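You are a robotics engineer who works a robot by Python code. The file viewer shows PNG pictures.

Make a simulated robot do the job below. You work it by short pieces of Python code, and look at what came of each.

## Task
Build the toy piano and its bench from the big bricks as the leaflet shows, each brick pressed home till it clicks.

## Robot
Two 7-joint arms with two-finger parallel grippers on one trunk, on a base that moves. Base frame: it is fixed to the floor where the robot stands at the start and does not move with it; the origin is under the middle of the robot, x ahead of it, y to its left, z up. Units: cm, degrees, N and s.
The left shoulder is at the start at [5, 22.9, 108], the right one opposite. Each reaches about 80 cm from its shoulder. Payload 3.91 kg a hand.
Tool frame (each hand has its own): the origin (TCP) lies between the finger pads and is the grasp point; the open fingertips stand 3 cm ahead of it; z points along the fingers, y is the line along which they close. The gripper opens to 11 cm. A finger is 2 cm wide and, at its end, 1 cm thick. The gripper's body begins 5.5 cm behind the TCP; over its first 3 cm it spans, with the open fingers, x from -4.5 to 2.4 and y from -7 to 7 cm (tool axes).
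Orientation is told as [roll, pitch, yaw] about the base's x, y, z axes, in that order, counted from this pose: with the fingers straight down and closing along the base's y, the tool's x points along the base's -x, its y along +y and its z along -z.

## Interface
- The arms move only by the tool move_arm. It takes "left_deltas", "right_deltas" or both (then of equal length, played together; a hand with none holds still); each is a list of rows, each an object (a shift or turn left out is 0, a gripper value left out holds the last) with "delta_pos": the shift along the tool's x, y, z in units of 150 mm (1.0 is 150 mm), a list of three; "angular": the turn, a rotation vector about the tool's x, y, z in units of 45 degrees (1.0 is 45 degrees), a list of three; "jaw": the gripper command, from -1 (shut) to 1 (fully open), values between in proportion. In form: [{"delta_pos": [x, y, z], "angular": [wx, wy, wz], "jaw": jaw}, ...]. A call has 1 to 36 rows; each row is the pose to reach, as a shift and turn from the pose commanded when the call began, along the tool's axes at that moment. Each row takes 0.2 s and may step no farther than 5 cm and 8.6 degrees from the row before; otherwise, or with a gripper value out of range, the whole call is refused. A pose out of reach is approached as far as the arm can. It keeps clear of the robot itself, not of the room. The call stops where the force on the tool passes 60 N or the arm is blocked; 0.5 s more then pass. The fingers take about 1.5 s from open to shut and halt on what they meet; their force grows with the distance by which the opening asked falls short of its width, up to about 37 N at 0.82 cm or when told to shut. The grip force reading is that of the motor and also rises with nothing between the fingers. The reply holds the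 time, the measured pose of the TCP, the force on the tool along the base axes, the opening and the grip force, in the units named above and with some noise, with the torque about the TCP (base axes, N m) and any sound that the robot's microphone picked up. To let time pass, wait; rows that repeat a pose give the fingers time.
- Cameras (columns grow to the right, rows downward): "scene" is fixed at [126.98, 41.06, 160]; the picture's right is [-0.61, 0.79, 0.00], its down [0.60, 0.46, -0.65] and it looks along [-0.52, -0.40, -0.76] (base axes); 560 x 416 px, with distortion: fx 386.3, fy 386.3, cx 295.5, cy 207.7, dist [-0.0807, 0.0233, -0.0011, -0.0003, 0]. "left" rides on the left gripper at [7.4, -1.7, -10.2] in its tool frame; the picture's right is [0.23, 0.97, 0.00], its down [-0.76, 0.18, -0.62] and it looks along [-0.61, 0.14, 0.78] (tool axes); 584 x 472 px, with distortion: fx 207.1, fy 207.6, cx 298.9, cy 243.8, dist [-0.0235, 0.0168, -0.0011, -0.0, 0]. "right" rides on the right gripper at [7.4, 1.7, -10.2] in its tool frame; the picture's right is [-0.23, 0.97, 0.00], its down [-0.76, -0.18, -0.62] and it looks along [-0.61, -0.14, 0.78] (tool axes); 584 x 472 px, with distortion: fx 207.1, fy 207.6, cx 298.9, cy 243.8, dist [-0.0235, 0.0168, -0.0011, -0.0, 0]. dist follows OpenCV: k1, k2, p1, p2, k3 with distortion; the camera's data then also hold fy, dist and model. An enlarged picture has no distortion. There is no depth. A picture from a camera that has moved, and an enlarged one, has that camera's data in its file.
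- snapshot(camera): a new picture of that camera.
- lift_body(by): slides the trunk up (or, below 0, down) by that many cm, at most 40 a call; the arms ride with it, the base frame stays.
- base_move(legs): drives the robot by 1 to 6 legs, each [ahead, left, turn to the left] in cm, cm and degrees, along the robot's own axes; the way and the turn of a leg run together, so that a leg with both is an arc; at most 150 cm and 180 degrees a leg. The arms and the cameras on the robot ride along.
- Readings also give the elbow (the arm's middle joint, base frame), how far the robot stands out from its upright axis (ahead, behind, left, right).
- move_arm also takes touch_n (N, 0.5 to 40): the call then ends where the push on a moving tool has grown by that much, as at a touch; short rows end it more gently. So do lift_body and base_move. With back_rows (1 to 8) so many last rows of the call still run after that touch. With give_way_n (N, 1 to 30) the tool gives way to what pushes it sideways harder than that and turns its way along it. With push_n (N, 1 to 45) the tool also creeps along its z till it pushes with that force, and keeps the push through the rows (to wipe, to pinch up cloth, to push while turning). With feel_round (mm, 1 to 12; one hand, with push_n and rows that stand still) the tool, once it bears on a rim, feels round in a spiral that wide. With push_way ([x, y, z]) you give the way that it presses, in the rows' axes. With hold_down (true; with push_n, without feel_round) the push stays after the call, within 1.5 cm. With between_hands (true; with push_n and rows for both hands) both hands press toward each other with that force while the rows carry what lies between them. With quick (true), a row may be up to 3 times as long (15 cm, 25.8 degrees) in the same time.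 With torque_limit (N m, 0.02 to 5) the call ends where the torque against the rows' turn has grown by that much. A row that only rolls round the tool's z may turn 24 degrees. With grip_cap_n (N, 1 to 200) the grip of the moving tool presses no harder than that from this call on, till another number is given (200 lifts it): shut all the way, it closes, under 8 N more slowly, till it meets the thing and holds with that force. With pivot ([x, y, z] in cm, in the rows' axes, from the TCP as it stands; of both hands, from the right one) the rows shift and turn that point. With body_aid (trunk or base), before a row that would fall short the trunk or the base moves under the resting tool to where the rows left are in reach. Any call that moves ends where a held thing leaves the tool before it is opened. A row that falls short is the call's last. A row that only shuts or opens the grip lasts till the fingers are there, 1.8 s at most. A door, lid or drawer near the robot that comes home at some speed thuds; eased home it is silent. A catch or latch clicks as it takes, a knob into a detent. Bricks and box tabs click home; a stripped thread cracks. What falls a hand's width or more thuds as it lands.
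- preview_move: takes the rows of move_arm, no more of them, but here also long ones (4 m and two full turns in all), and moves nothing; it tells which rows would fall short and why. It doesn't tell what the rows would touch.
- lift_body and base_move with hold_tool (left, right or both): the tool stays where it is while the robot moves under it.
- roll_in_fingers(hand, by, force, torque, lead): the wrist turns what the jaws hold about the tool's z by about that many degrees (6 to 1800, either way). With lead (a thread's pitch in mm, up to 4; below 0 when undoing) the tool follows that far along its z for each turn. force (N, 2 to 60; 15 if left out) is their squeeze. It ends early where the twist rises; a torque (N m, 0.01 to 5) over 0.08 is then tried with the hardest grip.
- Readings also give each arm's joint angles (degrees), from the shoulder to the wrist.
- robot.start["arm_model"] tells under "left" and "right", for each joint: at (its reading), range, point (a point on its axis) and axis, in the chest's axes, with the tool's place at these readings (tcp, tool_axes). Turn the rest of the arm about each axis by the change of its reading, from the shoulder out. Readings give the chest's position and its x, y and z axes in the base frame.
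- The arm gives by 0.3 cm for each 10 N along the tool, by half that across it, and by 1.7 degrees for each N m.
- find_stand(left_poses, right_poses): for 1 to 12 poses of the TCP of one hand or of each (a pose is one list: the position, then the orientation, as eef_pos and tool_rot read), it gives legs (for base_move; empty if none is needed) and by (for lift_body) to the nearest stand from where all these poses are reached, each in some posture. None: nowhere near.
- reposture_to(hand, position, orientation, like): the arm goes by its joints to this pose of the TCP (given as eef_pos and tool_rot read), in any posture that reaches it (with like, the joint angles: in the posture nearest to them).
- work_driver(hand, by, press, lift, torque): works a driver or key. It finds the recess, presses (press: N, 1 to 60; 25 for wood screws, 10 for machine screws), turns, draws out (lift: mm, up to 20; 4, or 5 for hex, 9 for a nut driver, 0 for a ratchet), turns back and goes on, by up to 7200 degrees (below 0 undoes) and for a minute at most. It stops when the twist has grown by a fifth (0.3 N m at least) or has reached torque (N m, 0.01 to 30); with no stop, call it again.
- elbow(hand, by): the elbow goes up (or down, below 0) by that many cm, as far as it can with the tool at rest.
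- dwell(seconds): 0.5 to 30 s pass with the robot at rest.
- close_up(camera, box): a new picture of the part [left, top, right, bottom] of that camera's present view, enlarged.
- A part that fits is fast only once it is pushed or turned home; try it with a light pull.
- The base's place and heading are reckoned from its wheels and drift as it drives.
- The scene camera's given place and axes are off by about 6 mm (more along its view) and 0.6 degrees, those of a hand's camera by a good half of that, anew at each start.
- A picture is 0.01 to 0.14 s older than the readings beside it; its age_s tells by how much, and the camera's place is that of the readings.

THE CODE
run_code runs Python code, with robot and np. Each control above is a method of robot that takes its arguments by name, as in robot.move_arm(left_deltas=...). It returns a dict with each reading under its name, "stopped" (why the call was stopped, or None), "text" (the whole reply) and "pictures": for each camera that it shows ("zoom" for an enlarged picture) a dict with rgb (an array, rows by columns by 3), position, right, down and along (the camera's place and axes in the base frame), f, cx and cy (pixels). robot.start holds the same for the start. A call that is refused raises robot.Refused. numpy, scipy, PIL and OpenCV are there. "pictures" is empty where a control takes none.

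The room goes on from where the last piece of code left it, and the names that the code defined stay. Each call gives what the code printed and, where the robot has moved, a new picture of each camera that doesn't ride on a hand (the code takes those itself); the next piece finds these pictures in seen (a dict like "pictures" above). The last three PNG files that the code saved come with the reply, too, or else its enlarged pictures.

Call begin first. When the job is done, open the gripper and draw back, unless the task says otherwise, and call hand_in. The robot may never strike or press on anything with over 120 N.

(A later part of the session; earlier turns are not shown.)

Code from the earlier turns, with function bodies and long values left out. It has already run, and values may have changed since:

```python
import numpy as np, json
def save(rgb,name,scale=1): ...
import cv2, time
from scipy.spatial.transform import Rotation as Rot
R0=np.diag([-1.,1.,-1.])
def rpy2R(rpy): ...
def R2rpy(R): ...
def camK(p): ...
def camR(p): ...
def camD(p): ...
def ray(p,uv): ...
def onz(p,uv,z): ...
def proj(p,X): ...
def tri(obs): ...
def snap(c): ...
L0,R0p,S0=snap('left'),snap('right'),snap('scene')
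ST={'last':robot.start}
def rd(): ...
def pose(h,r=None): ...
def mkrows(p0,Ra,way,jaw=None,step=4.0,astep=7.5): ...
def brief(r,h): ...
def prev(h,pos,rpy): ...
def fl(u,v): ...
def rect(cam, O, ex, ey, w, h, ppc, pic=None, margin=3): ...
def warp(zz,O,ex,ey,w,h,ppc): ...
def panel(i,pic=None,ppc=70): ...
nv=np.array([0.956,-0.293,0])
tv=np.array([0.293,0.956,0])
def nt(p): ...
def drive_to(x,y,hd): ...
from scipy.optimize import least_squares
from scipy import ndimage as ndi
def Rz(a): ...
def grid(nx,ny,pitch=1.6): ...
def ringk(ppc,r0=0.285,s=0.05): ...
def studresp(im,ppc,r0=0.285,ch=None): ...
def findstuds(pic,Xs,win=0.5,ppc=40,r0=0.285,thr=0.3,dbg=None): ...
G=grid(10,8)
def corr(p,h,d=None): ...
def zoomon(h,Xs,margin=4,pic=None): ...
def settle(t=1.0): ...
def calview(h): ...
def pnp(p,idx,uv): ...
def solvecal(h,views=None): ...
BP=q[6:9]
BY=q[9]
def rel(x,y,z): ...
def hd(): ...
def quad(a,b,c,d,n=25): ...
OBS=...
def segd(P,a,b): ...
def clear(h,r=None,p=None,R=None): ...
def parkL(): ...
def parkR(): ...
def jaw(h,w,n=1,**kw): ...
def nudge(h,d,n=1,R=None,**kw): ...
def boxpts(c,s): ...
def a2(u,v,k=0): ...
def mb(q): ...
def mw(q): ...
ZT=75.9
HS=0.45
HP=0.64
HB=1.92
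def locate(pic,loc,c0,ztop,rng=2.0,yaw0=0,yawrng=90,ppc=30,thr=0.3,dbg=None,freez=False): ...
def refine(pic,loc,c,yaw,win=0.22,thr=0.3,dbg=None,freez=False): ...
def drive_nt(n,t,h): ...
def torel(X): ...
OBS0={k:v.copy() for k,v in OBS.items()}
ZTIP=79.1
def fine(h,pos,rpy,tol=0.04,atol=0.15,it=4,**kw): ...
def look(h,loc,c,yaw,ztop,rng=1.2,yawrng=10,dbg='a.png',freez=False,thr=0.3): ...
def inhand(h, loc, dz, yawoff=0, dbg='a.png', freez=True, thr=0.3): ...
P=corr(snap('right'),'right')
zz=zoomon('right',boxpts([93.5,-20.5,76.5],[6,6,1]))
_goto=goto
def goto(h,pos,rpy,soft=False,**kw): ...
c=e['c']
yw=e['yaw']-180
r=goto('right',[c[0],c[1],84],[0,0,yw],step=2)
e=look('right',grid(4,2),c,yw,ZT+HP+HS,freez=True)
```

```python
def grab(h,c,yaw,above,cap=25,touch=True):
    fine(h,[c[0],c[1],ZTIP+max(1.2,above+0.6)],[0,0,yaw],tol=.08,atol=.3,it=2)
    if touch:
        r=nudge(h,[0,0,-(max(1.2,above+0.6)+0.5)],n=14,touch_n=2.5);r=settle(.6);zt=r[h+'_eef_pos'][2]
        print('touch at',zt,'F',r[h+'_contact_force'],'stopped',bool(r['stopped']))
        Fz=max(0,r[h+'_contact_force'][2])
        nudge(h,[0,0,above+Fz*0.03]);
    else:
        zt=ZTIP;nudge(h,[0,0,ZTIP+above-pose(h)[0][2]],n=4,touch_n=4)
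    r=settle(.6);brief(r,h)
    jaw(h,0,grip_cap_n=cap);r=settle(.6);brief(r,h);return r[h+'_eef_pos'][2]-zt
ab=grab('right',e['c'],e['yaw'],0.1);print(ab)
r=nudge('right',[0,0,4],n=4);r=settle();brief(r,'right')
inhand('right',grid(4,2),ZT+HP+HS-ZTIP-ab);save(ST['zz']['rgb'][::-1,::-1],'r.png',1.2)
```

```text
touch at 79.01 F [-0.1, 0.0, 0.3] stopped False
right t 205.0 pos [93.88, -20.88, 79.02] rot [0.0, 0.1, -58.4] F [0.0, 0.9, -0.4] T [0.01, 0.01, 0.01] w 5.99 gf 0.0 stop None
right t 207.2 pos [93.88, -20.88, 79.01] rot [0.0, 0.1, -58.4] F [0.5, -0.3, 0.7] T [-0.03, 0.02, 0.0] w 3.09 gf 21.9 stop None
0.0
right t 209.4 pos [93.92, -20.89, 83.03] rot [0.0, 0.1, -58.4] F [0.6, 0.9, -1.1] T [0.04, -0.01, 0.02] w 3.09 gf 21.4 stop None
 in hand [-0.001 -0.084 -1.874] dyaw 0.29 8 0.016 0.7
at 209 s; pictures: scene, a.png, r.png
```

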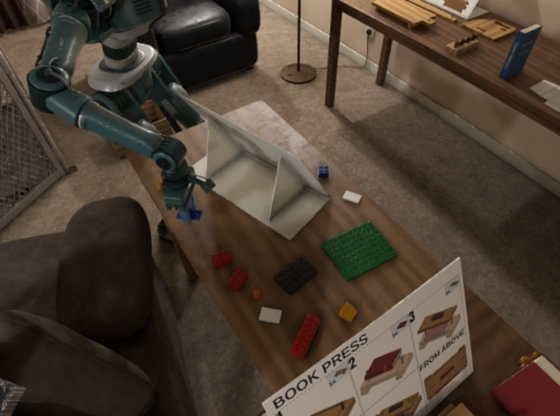

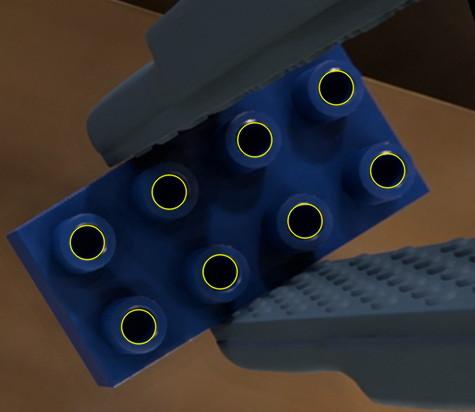

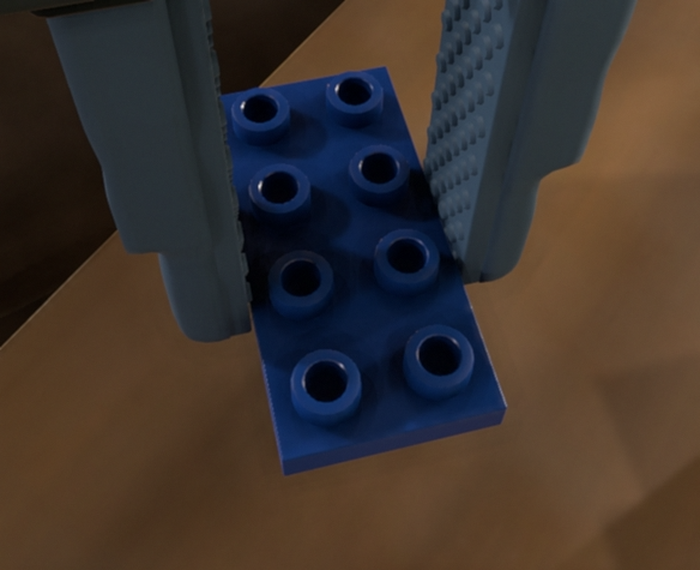

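```python
r=goto('right',[94,-24,111],[0,0,-58],step=3);print(clear('right'),r['right_elbow'])
r=goto('right',[72,-32,111],[0,0,-17],step=3);print(clear('right'),r['right_elbow'])
r=goto('right',[48.5,-31,109],[0,0,-17],step=3);print(clear('right'),r['right_elbow'])
r=goto('right',[48.5,-31,96],[0,0,-17],step=3);print(clear('right'),r['right_elbow'])
save(snap('right')['rgb'][::-1,::-1],'r.png',1.5)
```

```text
right t 211.9 pos [94.16, -23.82, 110.98] rot [0.0, 0.0, -58.4] F [-0.6, -0.2, -0.2] T [0.03, 0.01, 0.03] w 3.09 gf 21.9 stop None
    ["right joints allow a turn about the tool's z of: [170.0, -160.0]"]
{'piano': ('f2', 12.3), 'book': ('cam', 51.9)} [105.15, -49.67, 119.14]
right t 213.9 pos [71.93, -32.29, 111.34] rot [-0.2, -0.2, -16.5] F [-0.4, 0.4, -0.6] T [0.02, -0.01, 0.06] w 3.09 gf 21.6 stop None
    ["right joints allow a turn about the tool's z of: [170.0, -170.0]"]
{'piano': ('f1', 6.3), 'book': ('body', 65.6)} [97.77, -42.45, 119.36]
right t 215.9 pos [48.36, -30.68, 108.83] rot [0.1, 0.1, -17.1] F [0.4, 0.8, 0.5] T [0.02, 0.0, -0.01] w 3.09 gf 21.7 stop None
    ["right joints allow a turn about the tool's z of: [160.0, -180.0]"]
{'piano': ('upper', 12.6), 'book': ('body', 70.7)} [77.22, -37.47, 122.46]
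right t 217.2 pos [48.51, -30.86, 95.96] rot [0.1, 0.2, -17.1] F [-0.1, -0.3, -0.1] T [-0.04, 0.03, 0.03] w 3.09 gf 21.7 stop None
    ["right joints allow a turn about the tool's z of: [160.0, -180.0]"]
{'piano': ('upper', 6.8), 'book': ('body', 69.5)} [77.95, -37.04, 116.38]
at 217 s; pictures: scene, r.png
```

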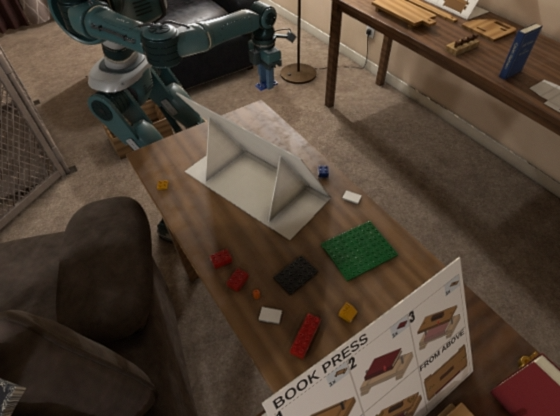

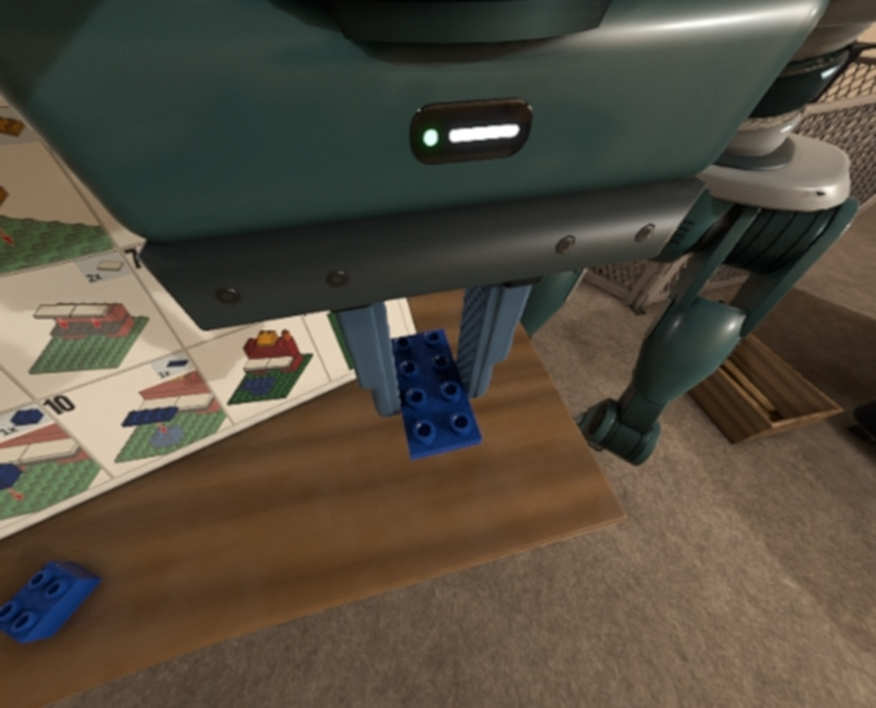

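```python
r=goto('right',[45.5,-37,98],[0,0,-17],step=3,quiet=True);print(clear('right'),r['right_elbow'])
r=robot.lift_body(by=4);ST['last']=r
r=robot.elbow(hand='right',by=8);ST['last']=r;brief(r,'right');print(clear('right'),r['right_elbow'],r['chest position'])
for zc in (94,88,83,80.5):
    r=goto('right',[45.5,-37,zc],[0,0,-17],step=2,quiet=True);cl=clear('right');print(zc,cl,r['right_elbow'])
    if cl['piano'][1]<5: break
```

```text
{'piano': ('upper', 7.6), 'book': ('upper', 70.7)} [75.9, -37.33, 117.11]
right t 220.6 pos [45.76, -37.07, 102.2] rot [-0.3, -0.2, -17.0] F [0.0, 0.7, 0.5] T [0.02, 0.03, -0.02] w 3.09 gf 22.0 stop None
{'piano': ('upper', 19.1), 'book': ('upper', 75.2)} [74.25, -38.36, 129.24] [61.23, -81.34, 122.14]
94 {'piano': ('upper', 15.1), 'book': ('upper', 73.7)} [73.09, -37.95, 124.5]
88 {'piano': ('upper', 12.2), 'book': ('upper', 73.5)} [72.06, -38.31, 121.18]
83 {'piano': ('upper', 9.4), 'book': ('upper', 73.8)} [71.06, -39.02, 117.76]
80.5 {'piano': ('upper', 8.5), 'book': ('body', 73.7)} [70.33, -39.15, 116.45]
at 225 s; pictures: scene
```

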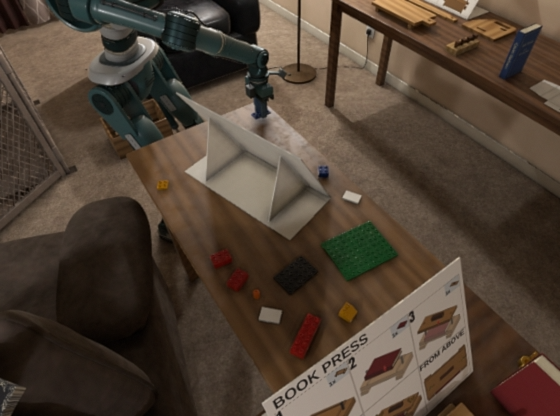

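```python
r=nudge('right',[0,0,-2],n=16,touch_n=3);brief(r,'right')
jaw('right',5.5);r=nudge('right',[0,0,5],n=4);settle()
e=look('right',grid(4,2),[45.5,-37],-17,ZT+HP+HS,freez=True);print(e)
r=goto('right',[45.5,-37,111],[0,0,-17],step=3,quiet=True);print(clear('right'),r['right_elbow'])
r=goto('right',[70,-33,112],[0,0,20],step=3,quiet=True);print(clear('right'),r['right_elbow'])
r=goto('right',[90,-38,111],[0,0,70],step=3,quiet=True);print(clear('right'),r['right_elbow'])
r=goto('right',[89.5,-41,92],[0,0,70],step=3,quiet=True);print(clear('right'),r['right_elbow']);settle()
e=look('right',grid(2,2),[88.8,-39.7],70,ZT+HP+HS,rng=2.0,yawrng=45,dbg='b.png');print(e)
```

```text
right t 228.2 pos [45.61, -37.13, 78.99] rot [-0.1, 0.0, -17.0] F [0.9, 0.1, 0.6] T [-0.01, 0.02, 0.01] w 3.09 gf 22.2 stop stopped in row 15 (right hand): the force on the tool changed by as much as was asked; the commanded pose now lies on the row's line, as far along as the tool got
    ["right joints allow a turn about the tool's z of: [160.0, -180.0]", "stopped in row 15 (right hand): the force on the tool changed by as much as was asked; the commanded pose now lies on the row's line, as far along as the tool got"]
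{'c': array([ 45.609, -37.146,  77.17 ]), 'yaw': np.float64(-16.861146137046823), 'n': 8, 'rms': 0.002, 'score': 0.76}
{'piano': ('upper', 21.8), 'book': ('upper', 77.4)} [75.47, -39.72, 132.93]
{'piano': ('f2', 7.5), 'book': ('body', 67.4)} [97.94, -43.43, 129.35]
{'piano': ('f1', 8.4), 'book': ('body', 69.2)} [110.01, -58.08, 120.03]
{'piano': ('body', 4.6), 'book': ('body', 70.9)} [110.8, -60.85, 118.9]
{'c': array([ 89.091, -39.071,  76.99 ]), 'yaw': np.float64(44.63403022734676), 'n': 4, 'rms': 0.001, 'score': 0.71}
at 241 s; pictures: scene, a.png, b.png
```

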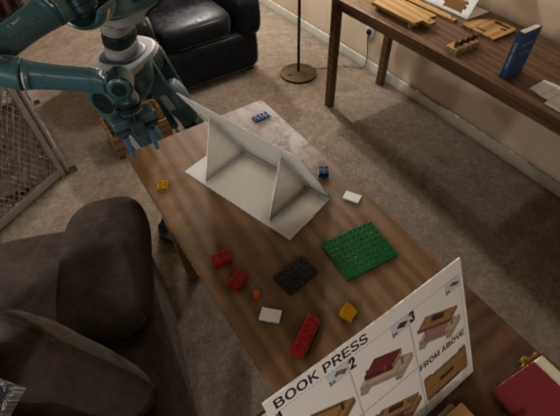

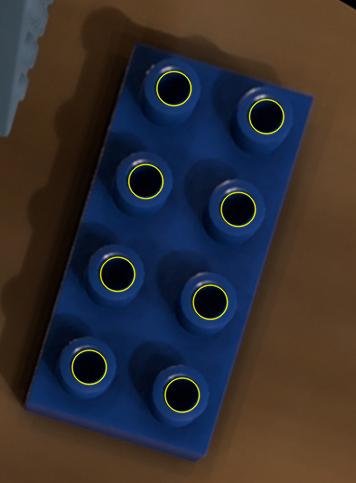

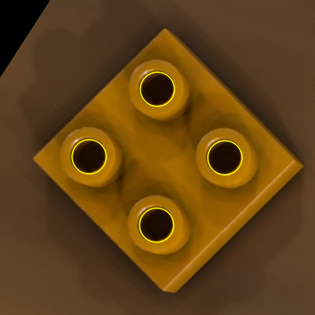

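```python
def setz(h,z,tol=0.025,it=5):
    for i in range(it):
        r=settle(.5);dz=z-r[h+'_eef_pos'][2]
        if abs(dz)<tol: break
        nudge(h,[0,0,dz])
    return ST['last']
def grab(h,c,yaw,above,cap=25,touch=True):
    fine(h,[c[0],c[1],ZTIP+max(1.0,above+0.4)],[0,0,yaw],tol=.08,atol=.3,it=2)
    zt=79.03
    if touch:
        r=nudge(h,[0,0,-(max(1.0,above+0.4)+0.6)],n=14,touch_n=2.5);st=r['stopped'];r=settle(.6);zt=r[h+'_eef_pos'][2]
        print('touch at',zt,'F',r[h+'_contact_force'],'stopped',bool(st))
        if abs(zt-79.05)>0.25: raise RuntimeError('touched at an odd height')
    else: nudge(h,[0,0,zt+above-pose(h)[0][2]],n=4,touch_n=4)
    r=setz(h,zt+above);brief(r,h)
    jaw(h,0,grip_cap_n=cap);r=settle(.6);brief(r,h);return r[h+'_eef_pos'][2]-zt
c=e['c'];yw=e['yaw']
r=goto('right',[90.5,-40.5,84],[0,0,65],step=2,quiet=True);print(clear('right'))
r=goto('right',[c[0],c[1],83],[0,0,yw],step=2,quiet=True);print(clear('right'));settle()
e=look('right',grid(2,2),c,yw,ZT+HP+HS,freez=True);print(e)
ab=grab('right',e['c'],e['yaw'],0.25);print(ab)
r=nudge('right',[0,0,3],n=4);r=settle();brief(r,'right')
inhand('right',grid(2,2),ZT+HP+HS-78.9-ab);save(ST['zz']['rgb'][::-1,::-1],'r.png',1.2)
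```

```text
{'piano': ('f1', 6.1), 'book': ('body', 67.5)}
{'piano': ('f1', 5.4), 'book': ('body', 65.3)}
{'c': array([ 89.077, -39.162,  77.066]), 'yaw': np.float64(44.45965657444188), 'n': 4, 'rms': 0.002, 'score': 0.68}
touch at 79.07 F [0.0, 0.0, 1.3] stopped True
right t 255.7 pos [89.1, -39.19, 79.42] rot [0.1, 0.2, 44.5] F [0.6, 0.4, 0.8] T [0.0, 0.01, -0.01] w 5.47 gf 0.1 stop None
    ["right joints allow a turn about the tool's z of: [250.0, -90.0]"]
right t 257.8 pos [89.1, -39.19, 79.41] rot [0.1, 0.2, 44.5] F [0.0, -0.4, 0.5] T [0.01, 0.0, 0.05] w 3.08 gf 22.1 stop None
0.3400000000000034
right t 260.1 pos [89.02, -39.1, 82.35] rot [0.1, 0.2, 44.5] F [-0.3, -0.4, 0.6] T [0.02, -0.03, 0.02] w 3.08 gf 21.8 stop None
 in hand [-0.047 -0.031 -2.364] dyaw -0.14 4 0.021 0.63
at 260 s; pictures: scene, a.png, r.png
```

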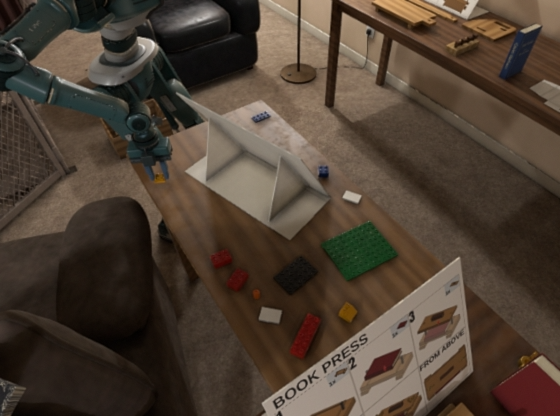

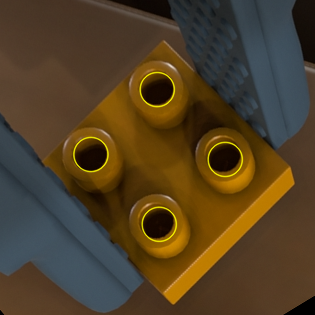

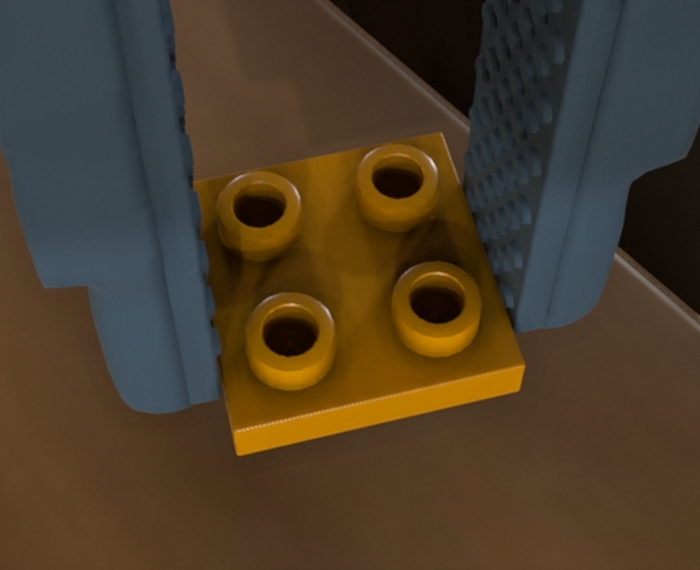

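```python
r=goto('right',[92,-42,88],[0,0,70],step=2,quiet=True);print(clear('right'))
r=goto('right',[92,-42,112],[0,0,80],step=3,quiet=True);print(clear('right'))
r=drive_nt(80,-76,73)
r=goto('right',rel(30,-22,114),[0,0,hd()]);r=goto('left',rel(30,22,114),[0,0,hd()])
r=drive_nt(8,-76,-17)
r=drive_nt(8,32,-17);settle()
PL=corr(snap('left'),'left');PR=corr(snap('right'),'right')
save(PL['rgb'][::-1,::-1],'l.png',2);save(PR['rgb'][::-1,::-1],'r.png',2);brief(ST['last'],'left');brief(ST['last'],'right')
```

```text
{'piano': ('body', 8.7), 'book': ('body', 70.1)}
{'piano': ('f1', 10.6), 'book': ('body', 72.7)}
base [53.87, -96.59, 73.1] None t 266.9 out [30.8, 29.5, 57.4, 59.3]
right t 268.6 pos [83.67, -74.33, 114.03] rot [0.0, 0.1, 73.0] F [-0.4, 0.5, -0.8] T [0.03, -0.02, 0.02] w 3.08 gf 21.7 stop None
    ["right joints allow a turn about the tool's z of: [280.0, -70.0]"]
left t 269.5 pos [41.75, -61.52, 113.97] rot [0.1, 0.0, 73.1] F [-0.1, -0.1, -0.6] T [-0.02, 0.0, 0.04] w 3.07 gf 21.7 stop None
    ["left joints allow a turn about the tool's z of: [70.0, -280.0]"]
base [-14.13, -75.41, -15.8] None t 279.8 out [34.5, 29.5, 55.3, 55.7]
base [17.04, 29.02, -16.7] None t 289.9 out [34.5, 29.5, 55.3, 55.8]
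left t 290.9 pos [52.12, 40.71, 113.94] rot [0.1, -0.1, -16.8] F [-0.5, -0.6, 0.1] T [0.01, 0.0, -0.01] w 3.07 gf 22.0 stop None
right t 290.9 pos [39.26, -1.26, 114.04] rot [0.2, 0.0, -17.0] F [0.3, -0.6, 0.4] T [-0.03, 0.02, -0.01] w 3.08 gf 22.1 stop None
at 291 s; pictures: scene, l.png, r.png
```

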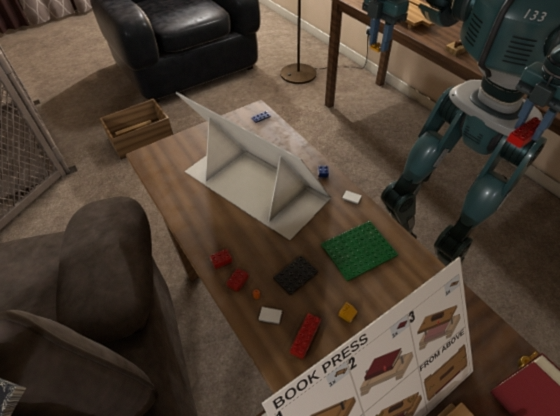

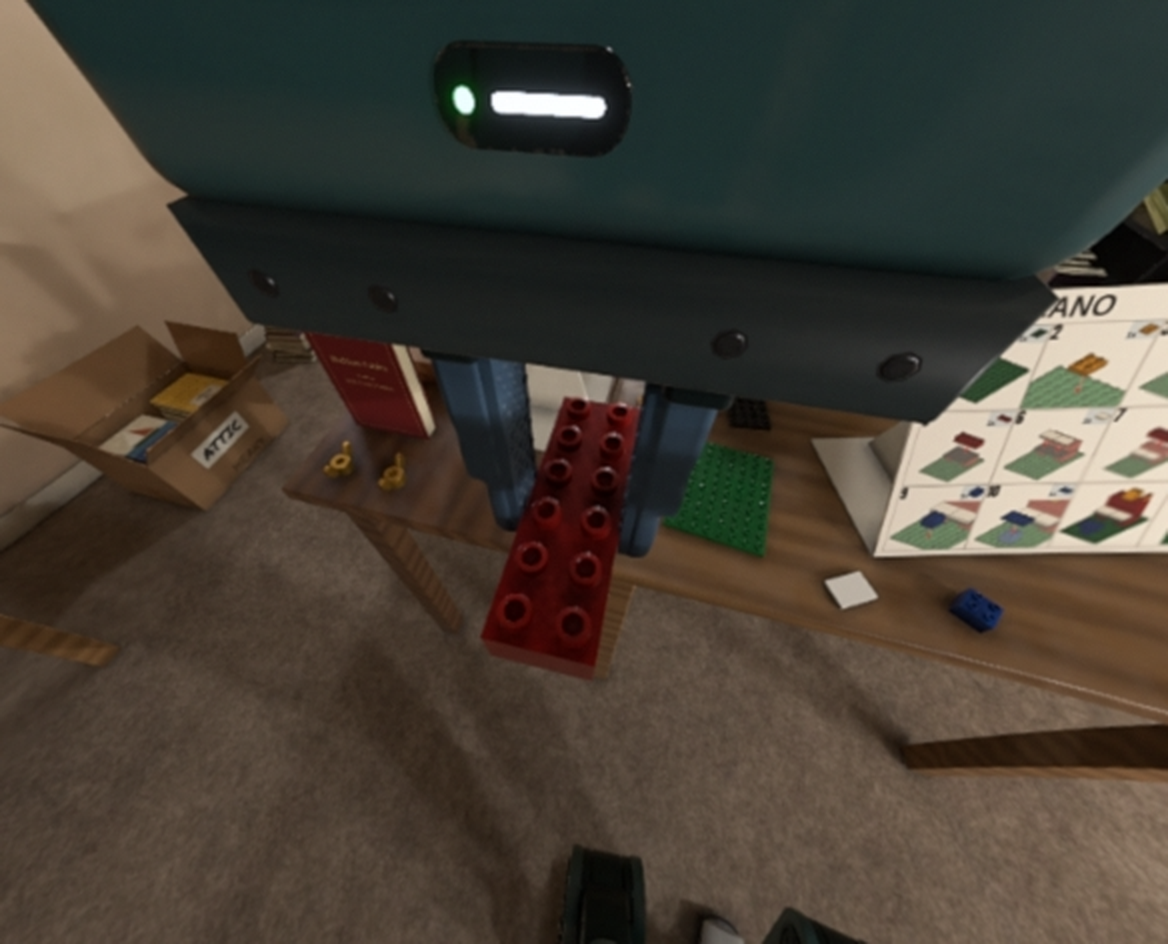

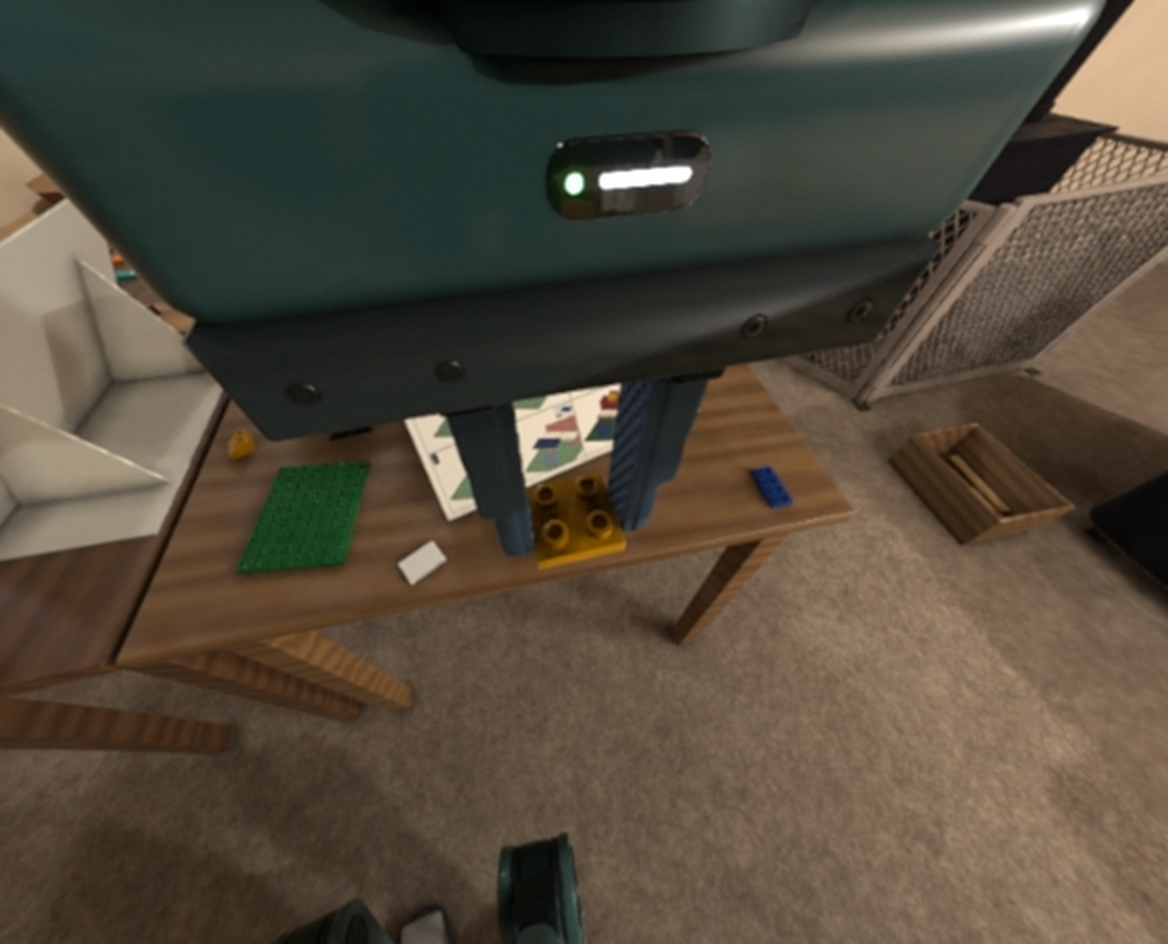

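```python
cs=np.array([onz(PR,fl(*uv),76.5) for uv in [(280,468),(369,462),(343,565),(238,572)]]);print(cs,cs.mean(0))
print('leaf',onz(PR,fl(447,519),76),onz(PL,fl(874,554),76),'corners',nt(onz(PR,fl(116,662),76)),nt(onz(PR,fl(852,512),76)))
zz=zoomon('right',cs,10)
e=locate(zz,G,cs.mean(0)[:2],ZT+HP+HS,rng=0.7,yaw0=-24,yawrng=8,dbg='a.png');print(e)
PB0=np.array([71.64,21.14,76.99]);YB0=-24.0
def w2o(X,c=None,yaw=None):
    c=BP if c is None else c;yaw=BY if yaw is None else yaw
    return (np.array(X,float)-PB0*[1,1,0])@Rz(yaw-YB0).T+np.array(c)*[1,1,0]
def reloc(e):
    global BP,BY,OBS
    BP=np.array([e['c'][0],e['c'][1],76.99]);BY=e['yaw'];OBS={k:w2o(v) for k,v in OBS0.items()}
reloc(e)
print(w2o([61,4.9,76]))
```

```text
[[84.252 21.163 76.5  ]
 [78.797  9.655 76.5  ]
 [64.344 16.319 76.5  ]
 [69.87  27.596 76.5  ]] [74.316 18.683 76.5  ]
leaf [64.343  3.008 76.   ] [64.607  2.165 76.   ] corners [51.2 57.1] [ 49.2 -31.8]
{'c': array([74.799, 18.835, 76.99 ]), 'yaw': np.float64(-24.943441533132937), 'n': 80, 'rms': 0.004, 'score': 0.78}
[63.893  2.772 76.   ]
at 291 s; pictures: a.png
```

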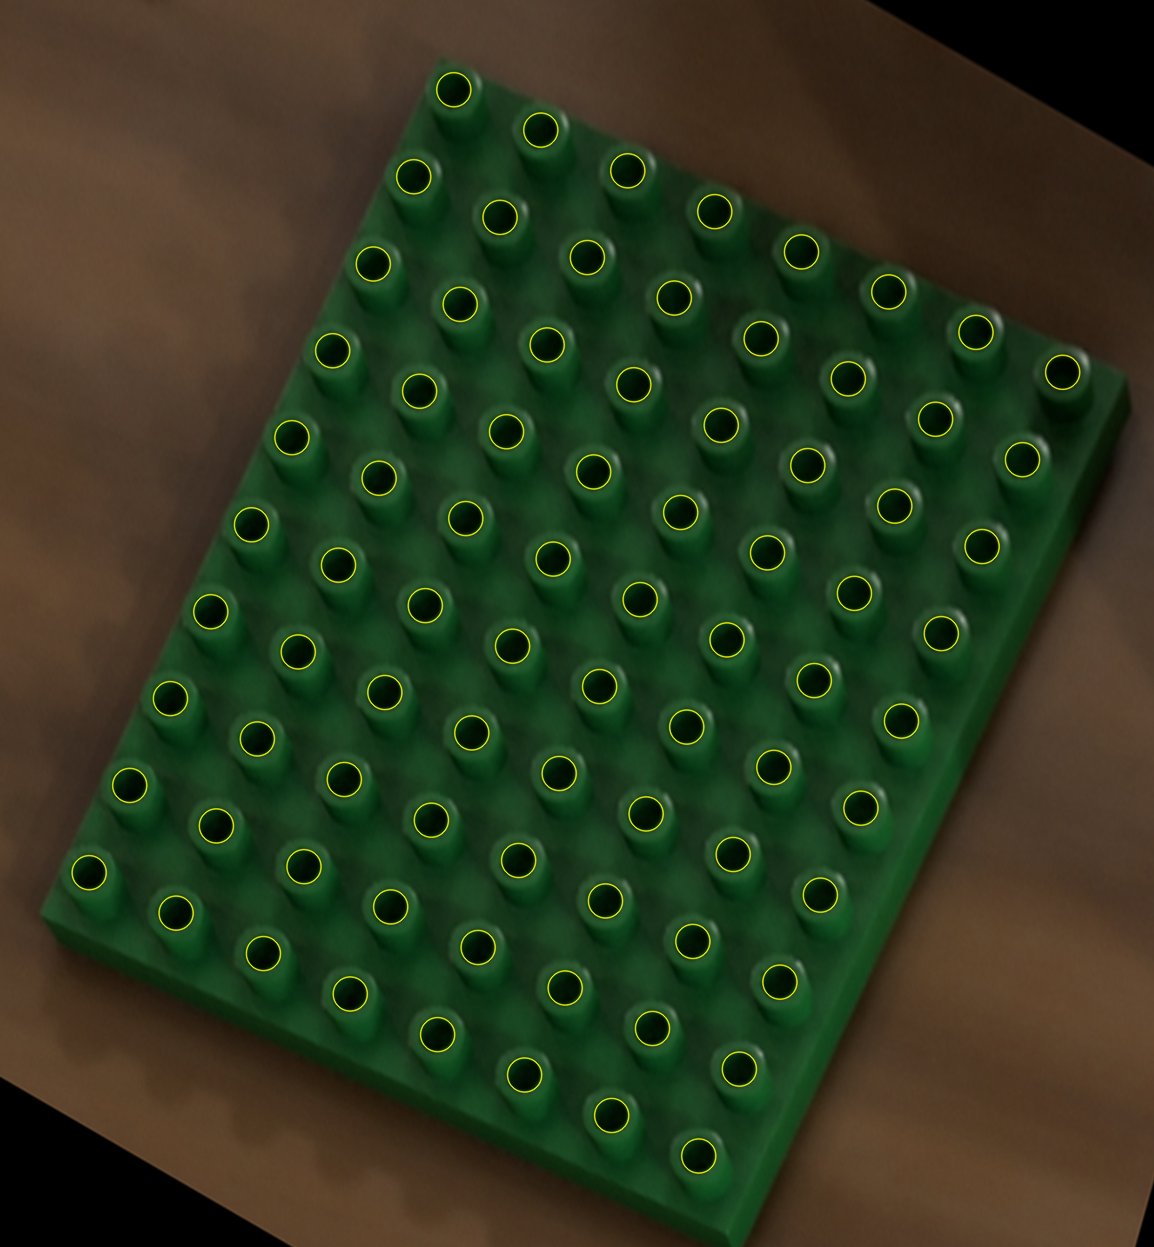

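```python
def W(n,t,z=0): return w2o(n*nv+t*tv+[0,0,z])
def Wy(y): return y+BY-YB0
def drive_w(n,t,h): p=W(n,t);return drive_to(p[0],p[1],Wy(h))
r=drive_w(22,32,-17)
r=robot.lift_body(by=-3);ST['last']=r;print(r['chest position'])
r=goto('left',W(54,53,108),[0,0,Wy(-17)],quiet=True);print(clear('left'))
r=goto('left',W(54,53,90),[0,0,Wy(-17)],quiet=True,step=3);print(clear('left'));settle()
P=corr(snap('left'),'left');save(P['rgb'][::-1,::-1],'l.png',1.5)
e=look('left',G,BP,BY,76.99,rng=0.75,yawrng=4,dbg=None);print(e)
```

```text
base [33.43, 22.39, -18.3] None t 292.8 out [34.5, 29.5, 55.4, 55.7]
[33.78, 22.07, 117.68]
{'piano': ('f2', 25.2), 'book': ('f1', 9.4)}
{'piano': ('body', 21.6), 'book': ('body', 6.7)}
{'c': array([75.192, 18.358, 76.99 ]), 'yaw': np.float64(-25.24584163826425), 'n': 80, 'rms': 0.019, 'score': 0.77}
at 297 s; pictures: scene, l.png
```

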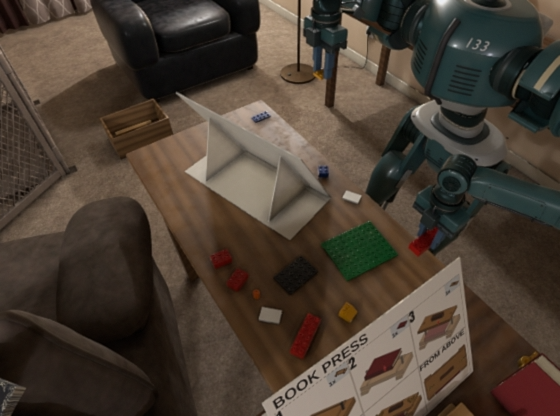

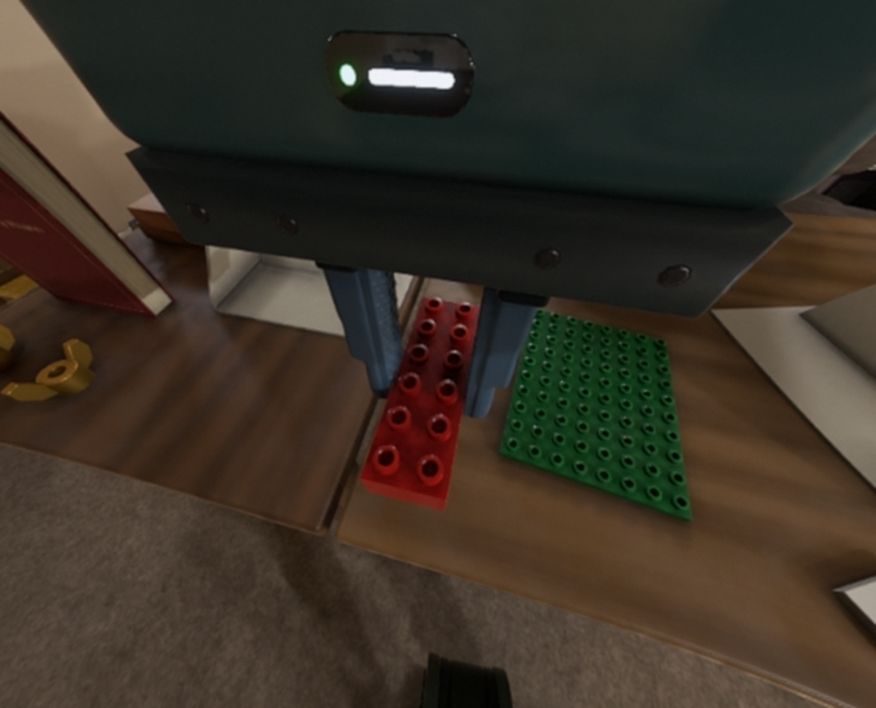

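```python
reloc(e)
r=goto('left',W(53.5,53.5,81.2),[0,0,Wy(-17)],quiet=True,step=2);print(clear('left'))
r=nudge('left',[0,0,-2],n=16,touch_n=3);brief(r,'left')
jaw('left',5.0);r=nudge('left',[0,0,5],n=4);settle()
eR=look('left',grid(6,2),W(53.5,53.5),Wy(-17),ZT+HB+HS,freez=True);print(eR)
save(snap('left')['rgb'][::-1,::-1],'l.png',1.5)
goto('left',W(50,53.5,110),[0,0,Wy(-17)],quiet=True);parkL()
```

```text
{'piano': ('body', 21.4), 'book': ('fore', 7.2)}
left t 301.8 pos [70.74, 32.64, 79.87] rot [-0.2, -0.2, -18.0] F [-0.1, 0.3, -0.1] T [0.0, 0.0, 0.0] w 3.07 gf 22.1 stop stopped in row 13 (left hand): the force on the tool changed by as much as was asked; the commanded pose now lies on the row's line, as far along as the tool got
    ["left joints allow a turn about the tool's z of: [70.0, -330.0]", "stopped in row 13 (left hand): the force on the tool changed by as much as was asked; the commanded pose now lies on the row's line, as far along as the tool got"]
{'c': array([70.78 , 32.508, 78.189]), 'yaw': np.float64(-17.829353686911393), 'n': 12, 'rms': 0.002, 'score': 0.74}
at 308 s; pictures: scene, a.png, l.png
```

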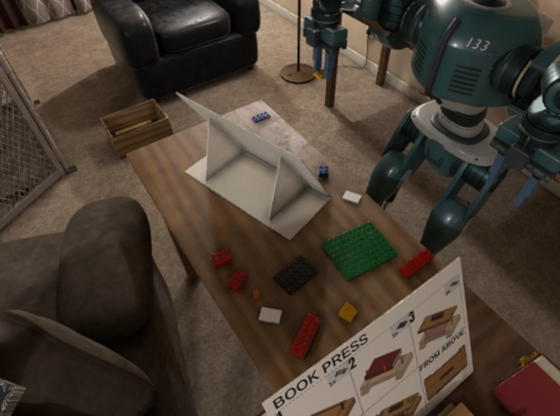

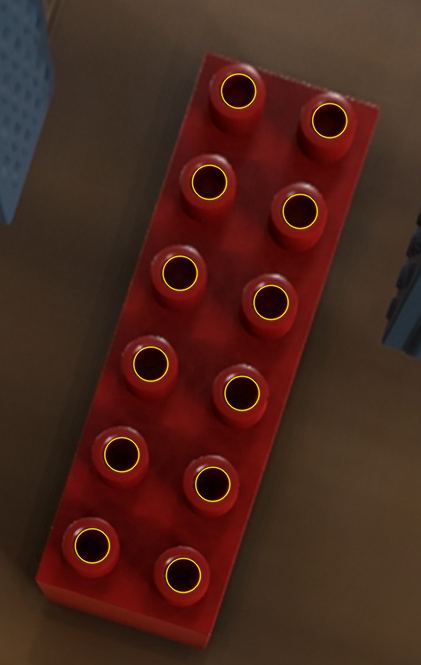

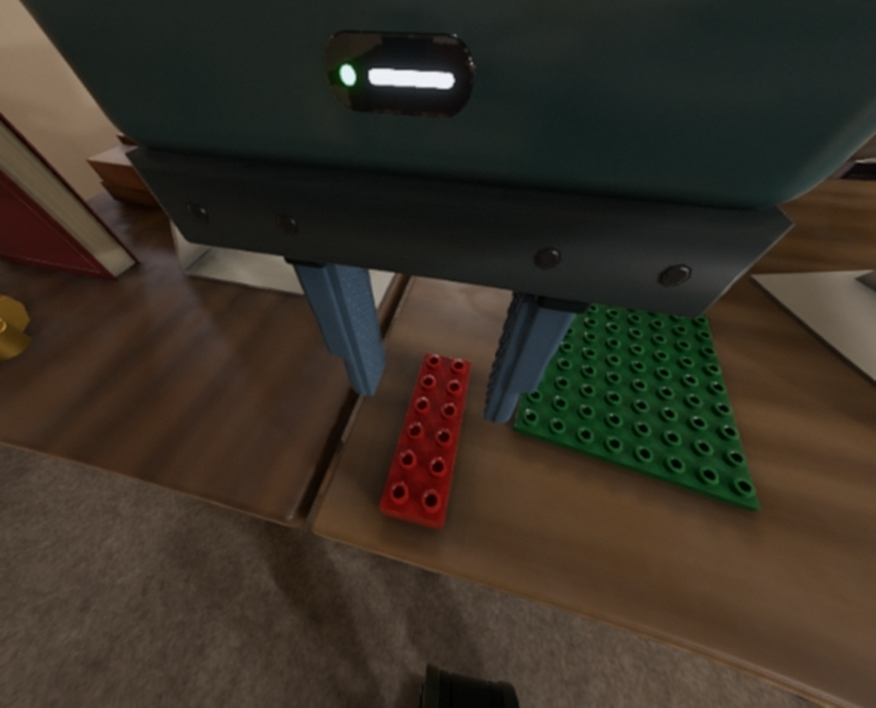

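```python
GAP=0.02
def cell(col,row): return np.array([(4.5-row)*1.6,(3.5-col)*1.6,0.])
def model(nx,ny,h,studs=True,sl=None):
    a,b=nx*.8-GAP,ny*.8-GAP;P=[];T=[]
    def seg(p,q):
        p,q=np.array(p,float),np.array(q,float);L=np.linalg.norm(q-p);n=max(2,int(L/0.12))
        for s in (np.arange(n)+.5)/n:
            if 0.1<s*L<L-0.1: P.append(p+(q-p)*s);T.append((q-p)/L)
    cs=[(a,b),(a,-b),(-a,-b),(-a,b)]
    for i in range(4):
        p,q=cs[i],cs[(i+1)%4];seg([*p,h],[*q,h]);seg([*p,0],[*q,0]);seg([*p,0],[*p,h])
    S=grid(nx,ny)+[0,0,h+HS] if studs else np.zeros((0,3))
    for s in S:
        for rr in(0.285,0.465):
            for t in np.arange(0,6.28,0.393): P.append(s+[rr*np.cos(t),rr*np.sin(t),0]);T.append([-np.sin(t),np.cos(t),0])
    return dict(P=np.array(P),T=np.array(T,float),S=S,box=(np.array([-a,-b,0]),np.array([a,b,h])),h=h)
def hitbox(o,X,Rb,tb,lo,hi):
    ol=Rb.T@(o-tb);D=(X-o)@Rb;D=np.where(abs(D)<1e-9,1e-9,D)
    t1=(lo-ol)/D;t2=(hi-ol)/D;tn=np.minimum(t1,t2).max(1);tf=np.maximum(t1,t2).min(1)
    return (tn<tf)&(tn<1)&(tf>0)
def handboxes(h):
    p,R=pose(h);w=ST['last'][h+'_gripper_width']/2;B=[]
    for sg in(1,-1):
        y=sorted([sg*(w-0.06),sg*(w+1.15)]);B.append((R,p,np.array([-1.1,y[0],-6]),np.array([1.1,y[1],3.1])))
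        y=sorted([sg*(w-0.06),sg*(w+1.8)]);B.append((R,p,np.array([-1.2,y[0],-6]),np.array([1.2,y[1],0.9])))
    B.append((R,p,np.array([-4.5,-7.5,-9]),np.array([2.6,7.5,-5.2])));return B
def visible(o,X,B):
    v=np.ones(len(X),bool)
    for b in B: v&=~hitbox(o,X,*b)
    return v
def fitedge(pic,M,t0,R0_,B=(),sig=(1,1,.1,1.,1.,5.),ranges=(0.2,0.1,0.05,0.04),dbg='a.png'):
    img=np.log(pic['rgb'].astype(np.float32)+10);img=np.dstack([ndi.gaussian_filter(img[...,k],0.7) for k in range(3)])
    o=np.array(pic['position']);q=np.zeros(6);H,Wd=img.shape[:2];t0=np.array(t0,float)
    tr=lambda q:(t0+q[:3],R0_@Rot.from_rotvec(q[3:],degrees=True).as_matrix())
    for rg in ranges:
        t,R=tr(q);X=M['P']@R.T+t
        own=[(R,t,M['box'][0]+.03,M['box'][1]-.03)] if M.get('box') is not None else []
        v=visible(o,X,list(B)+own)
        body=M['P'][:,2]<M['h']+.01
        v&=~body|visible(o,X,[(R,t,s-[.5,.5,HS],s+[.5,.5,0.02]) for s in M['S']])
        Pl=M['P'][v];X=X[v];uv=proj(pic,X);tg=proj(pic,X+0.01*M['T'][v]@R.T)-uv;tg/=np.linalg.norm(tg,axis=1)[:,None];nr=np.c_[-tg[:,1],tg[:,0]]
        ppc=pic['f']/((t-o)@camR(pic)[2]);K=max(2.5,rg*ppc);ss=np.arange(-K-1,K+1.01,.25)
        prof=0
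        for dt in(-2,-1,0,1,2):
            g=uv[:,None]+ss[None,:,None]*nr[:,None]+dt*tg[:,None]
            prof=prof+cv2.remap(img,g[...,0].astype(np.float32),g[...,1].astype(np.float32),cv2.INTER_LINEAR,borderMode=cv2.BORDER_REPLICATE)/5
        gm=np.linalg.norm(prof[:,8:]-prof[:,:-8],axis=2);s2=ss[4:-4]
        k=(gm*np.exp(-(s2/K)**2/2)).argmax(1);g=gm[np.arange(len(k)),k]
        ok=(k>0)&(k<len(s2)-1)&(g>0.05)&(uv[:,0]>3)&(uv[:,1]>3)&(uv[:,0]<Wd-4)&(uv[:,1]<H-4)
        tgt=uv+s2[k][:,None]*nr;w=np.sqrt(np.minimum(g,0.3)/0.3)
        def res(q):
            t,R=tr(q);return np.r_[(((proj(pic,Pl@R.T+t)-tgt)*nr).sum(1)*w)[ok]/ppc/0.015]
        def tot(q):
            r=res(q);return np.r_[np.sign(r)*np.sqrt(np.log1p(r*r)),3*q/np.array(sig)]
        s=least_squares(tot,q,x_scale=[.1,.1,.1,1,1,1],diff_step=None);q=s.x
    t,R=tr(q)
    if dbg:
        sc=2;im=cv2.resize(pic['rgb'],None,fx=sc,fy=sc,interpolation=cv2.INTER_CUBIC);im=(255*(im/255.)**0.7).astype(np.uint8)
        for u in proj(pic,Pl@R.T+t): cv2.circle(im,(int(((u[0]+.5)*sc-.5)*16),int(((u[1]+.5)*sc-.5)*16)),20,(0,255,255),-1,cv2.LINE_AA,4)
        save(im[::-1,::-1],dbg)
    return dict(t=t,R=R,rpy=Rot.from_matrix(R).as_euler('xyz',degrees=True),n=int(ok.sum()),med=round(float(np.median(abs(res(q)))*0.015),4))
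FLIP=R0.copy()
def toolframe(h):
    p,R=pose(h);return p,R@FLIP   # x ahead, y left, z up
def held(h,M,t_loc,yaw_loc=0,dbg='a.png',ranges=(0.2,0.1,0.05,0.04),sig=(1,1,.1,1.,1.,5.)):
    p,R=toolframe(h);t=p+R@np.array(t_loc,float);Rp=R@Rz(yaw_loc)
    zz=zoomon(h,M['P']@Rp.T+t,6);f=fitedge(zz,M,t,Rp,handboxes(h),dbg=dbg,ranges=ranges,sig=sig)
    f['tl']=R.T@(f['t']-p);f['Rl']=R.T@f['R'];f['rl']=Rot.from_matrix(f['Rl']).as_euler('xyz',degrees=True)
    print(' held: offset',f['tl'],'tilt',f['rl'].round(2),'n',f['n'],'med',f['med']);return f
tg=BP+Rz(BY)@cell(3.5,1.5)
r=goto('right',W(55,35,110),[0,0,BY],quiet=True);print(clear('right'))
r=goto('right',[tg[0],tg[1],100],[0,0,BY],quiet=True);print(clear('right'))
r=goto('right',[tg[0],tg[1],84],[0,0,BY],quiet=True,step=2);print(clear('right'),r['right_elbow']);settle()
MY=model(2,2,HP)
hf=held('right',MY,[-0.03,-0.05,-3.35])
save(snap('right')['rgb'][::-1,::-1],'r.png',1.5)
```

```text
{'piano': ('f2', 16.0), 'book': ('f1', 22.2)}
{'piano': ('body', 6.8), 'book': ('body', 14.2)}
{'piano': ('fore', 3.8), 'book': ('f1', 12.7)} [61.17, -6.16, 111.2]
 held: offset [-0.037 -0.073 -3.397] tilt [-0.09 -0.74  0.58] n 196 med 0.0069
at 314 s; pictures: scene, a.png, r.png
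```

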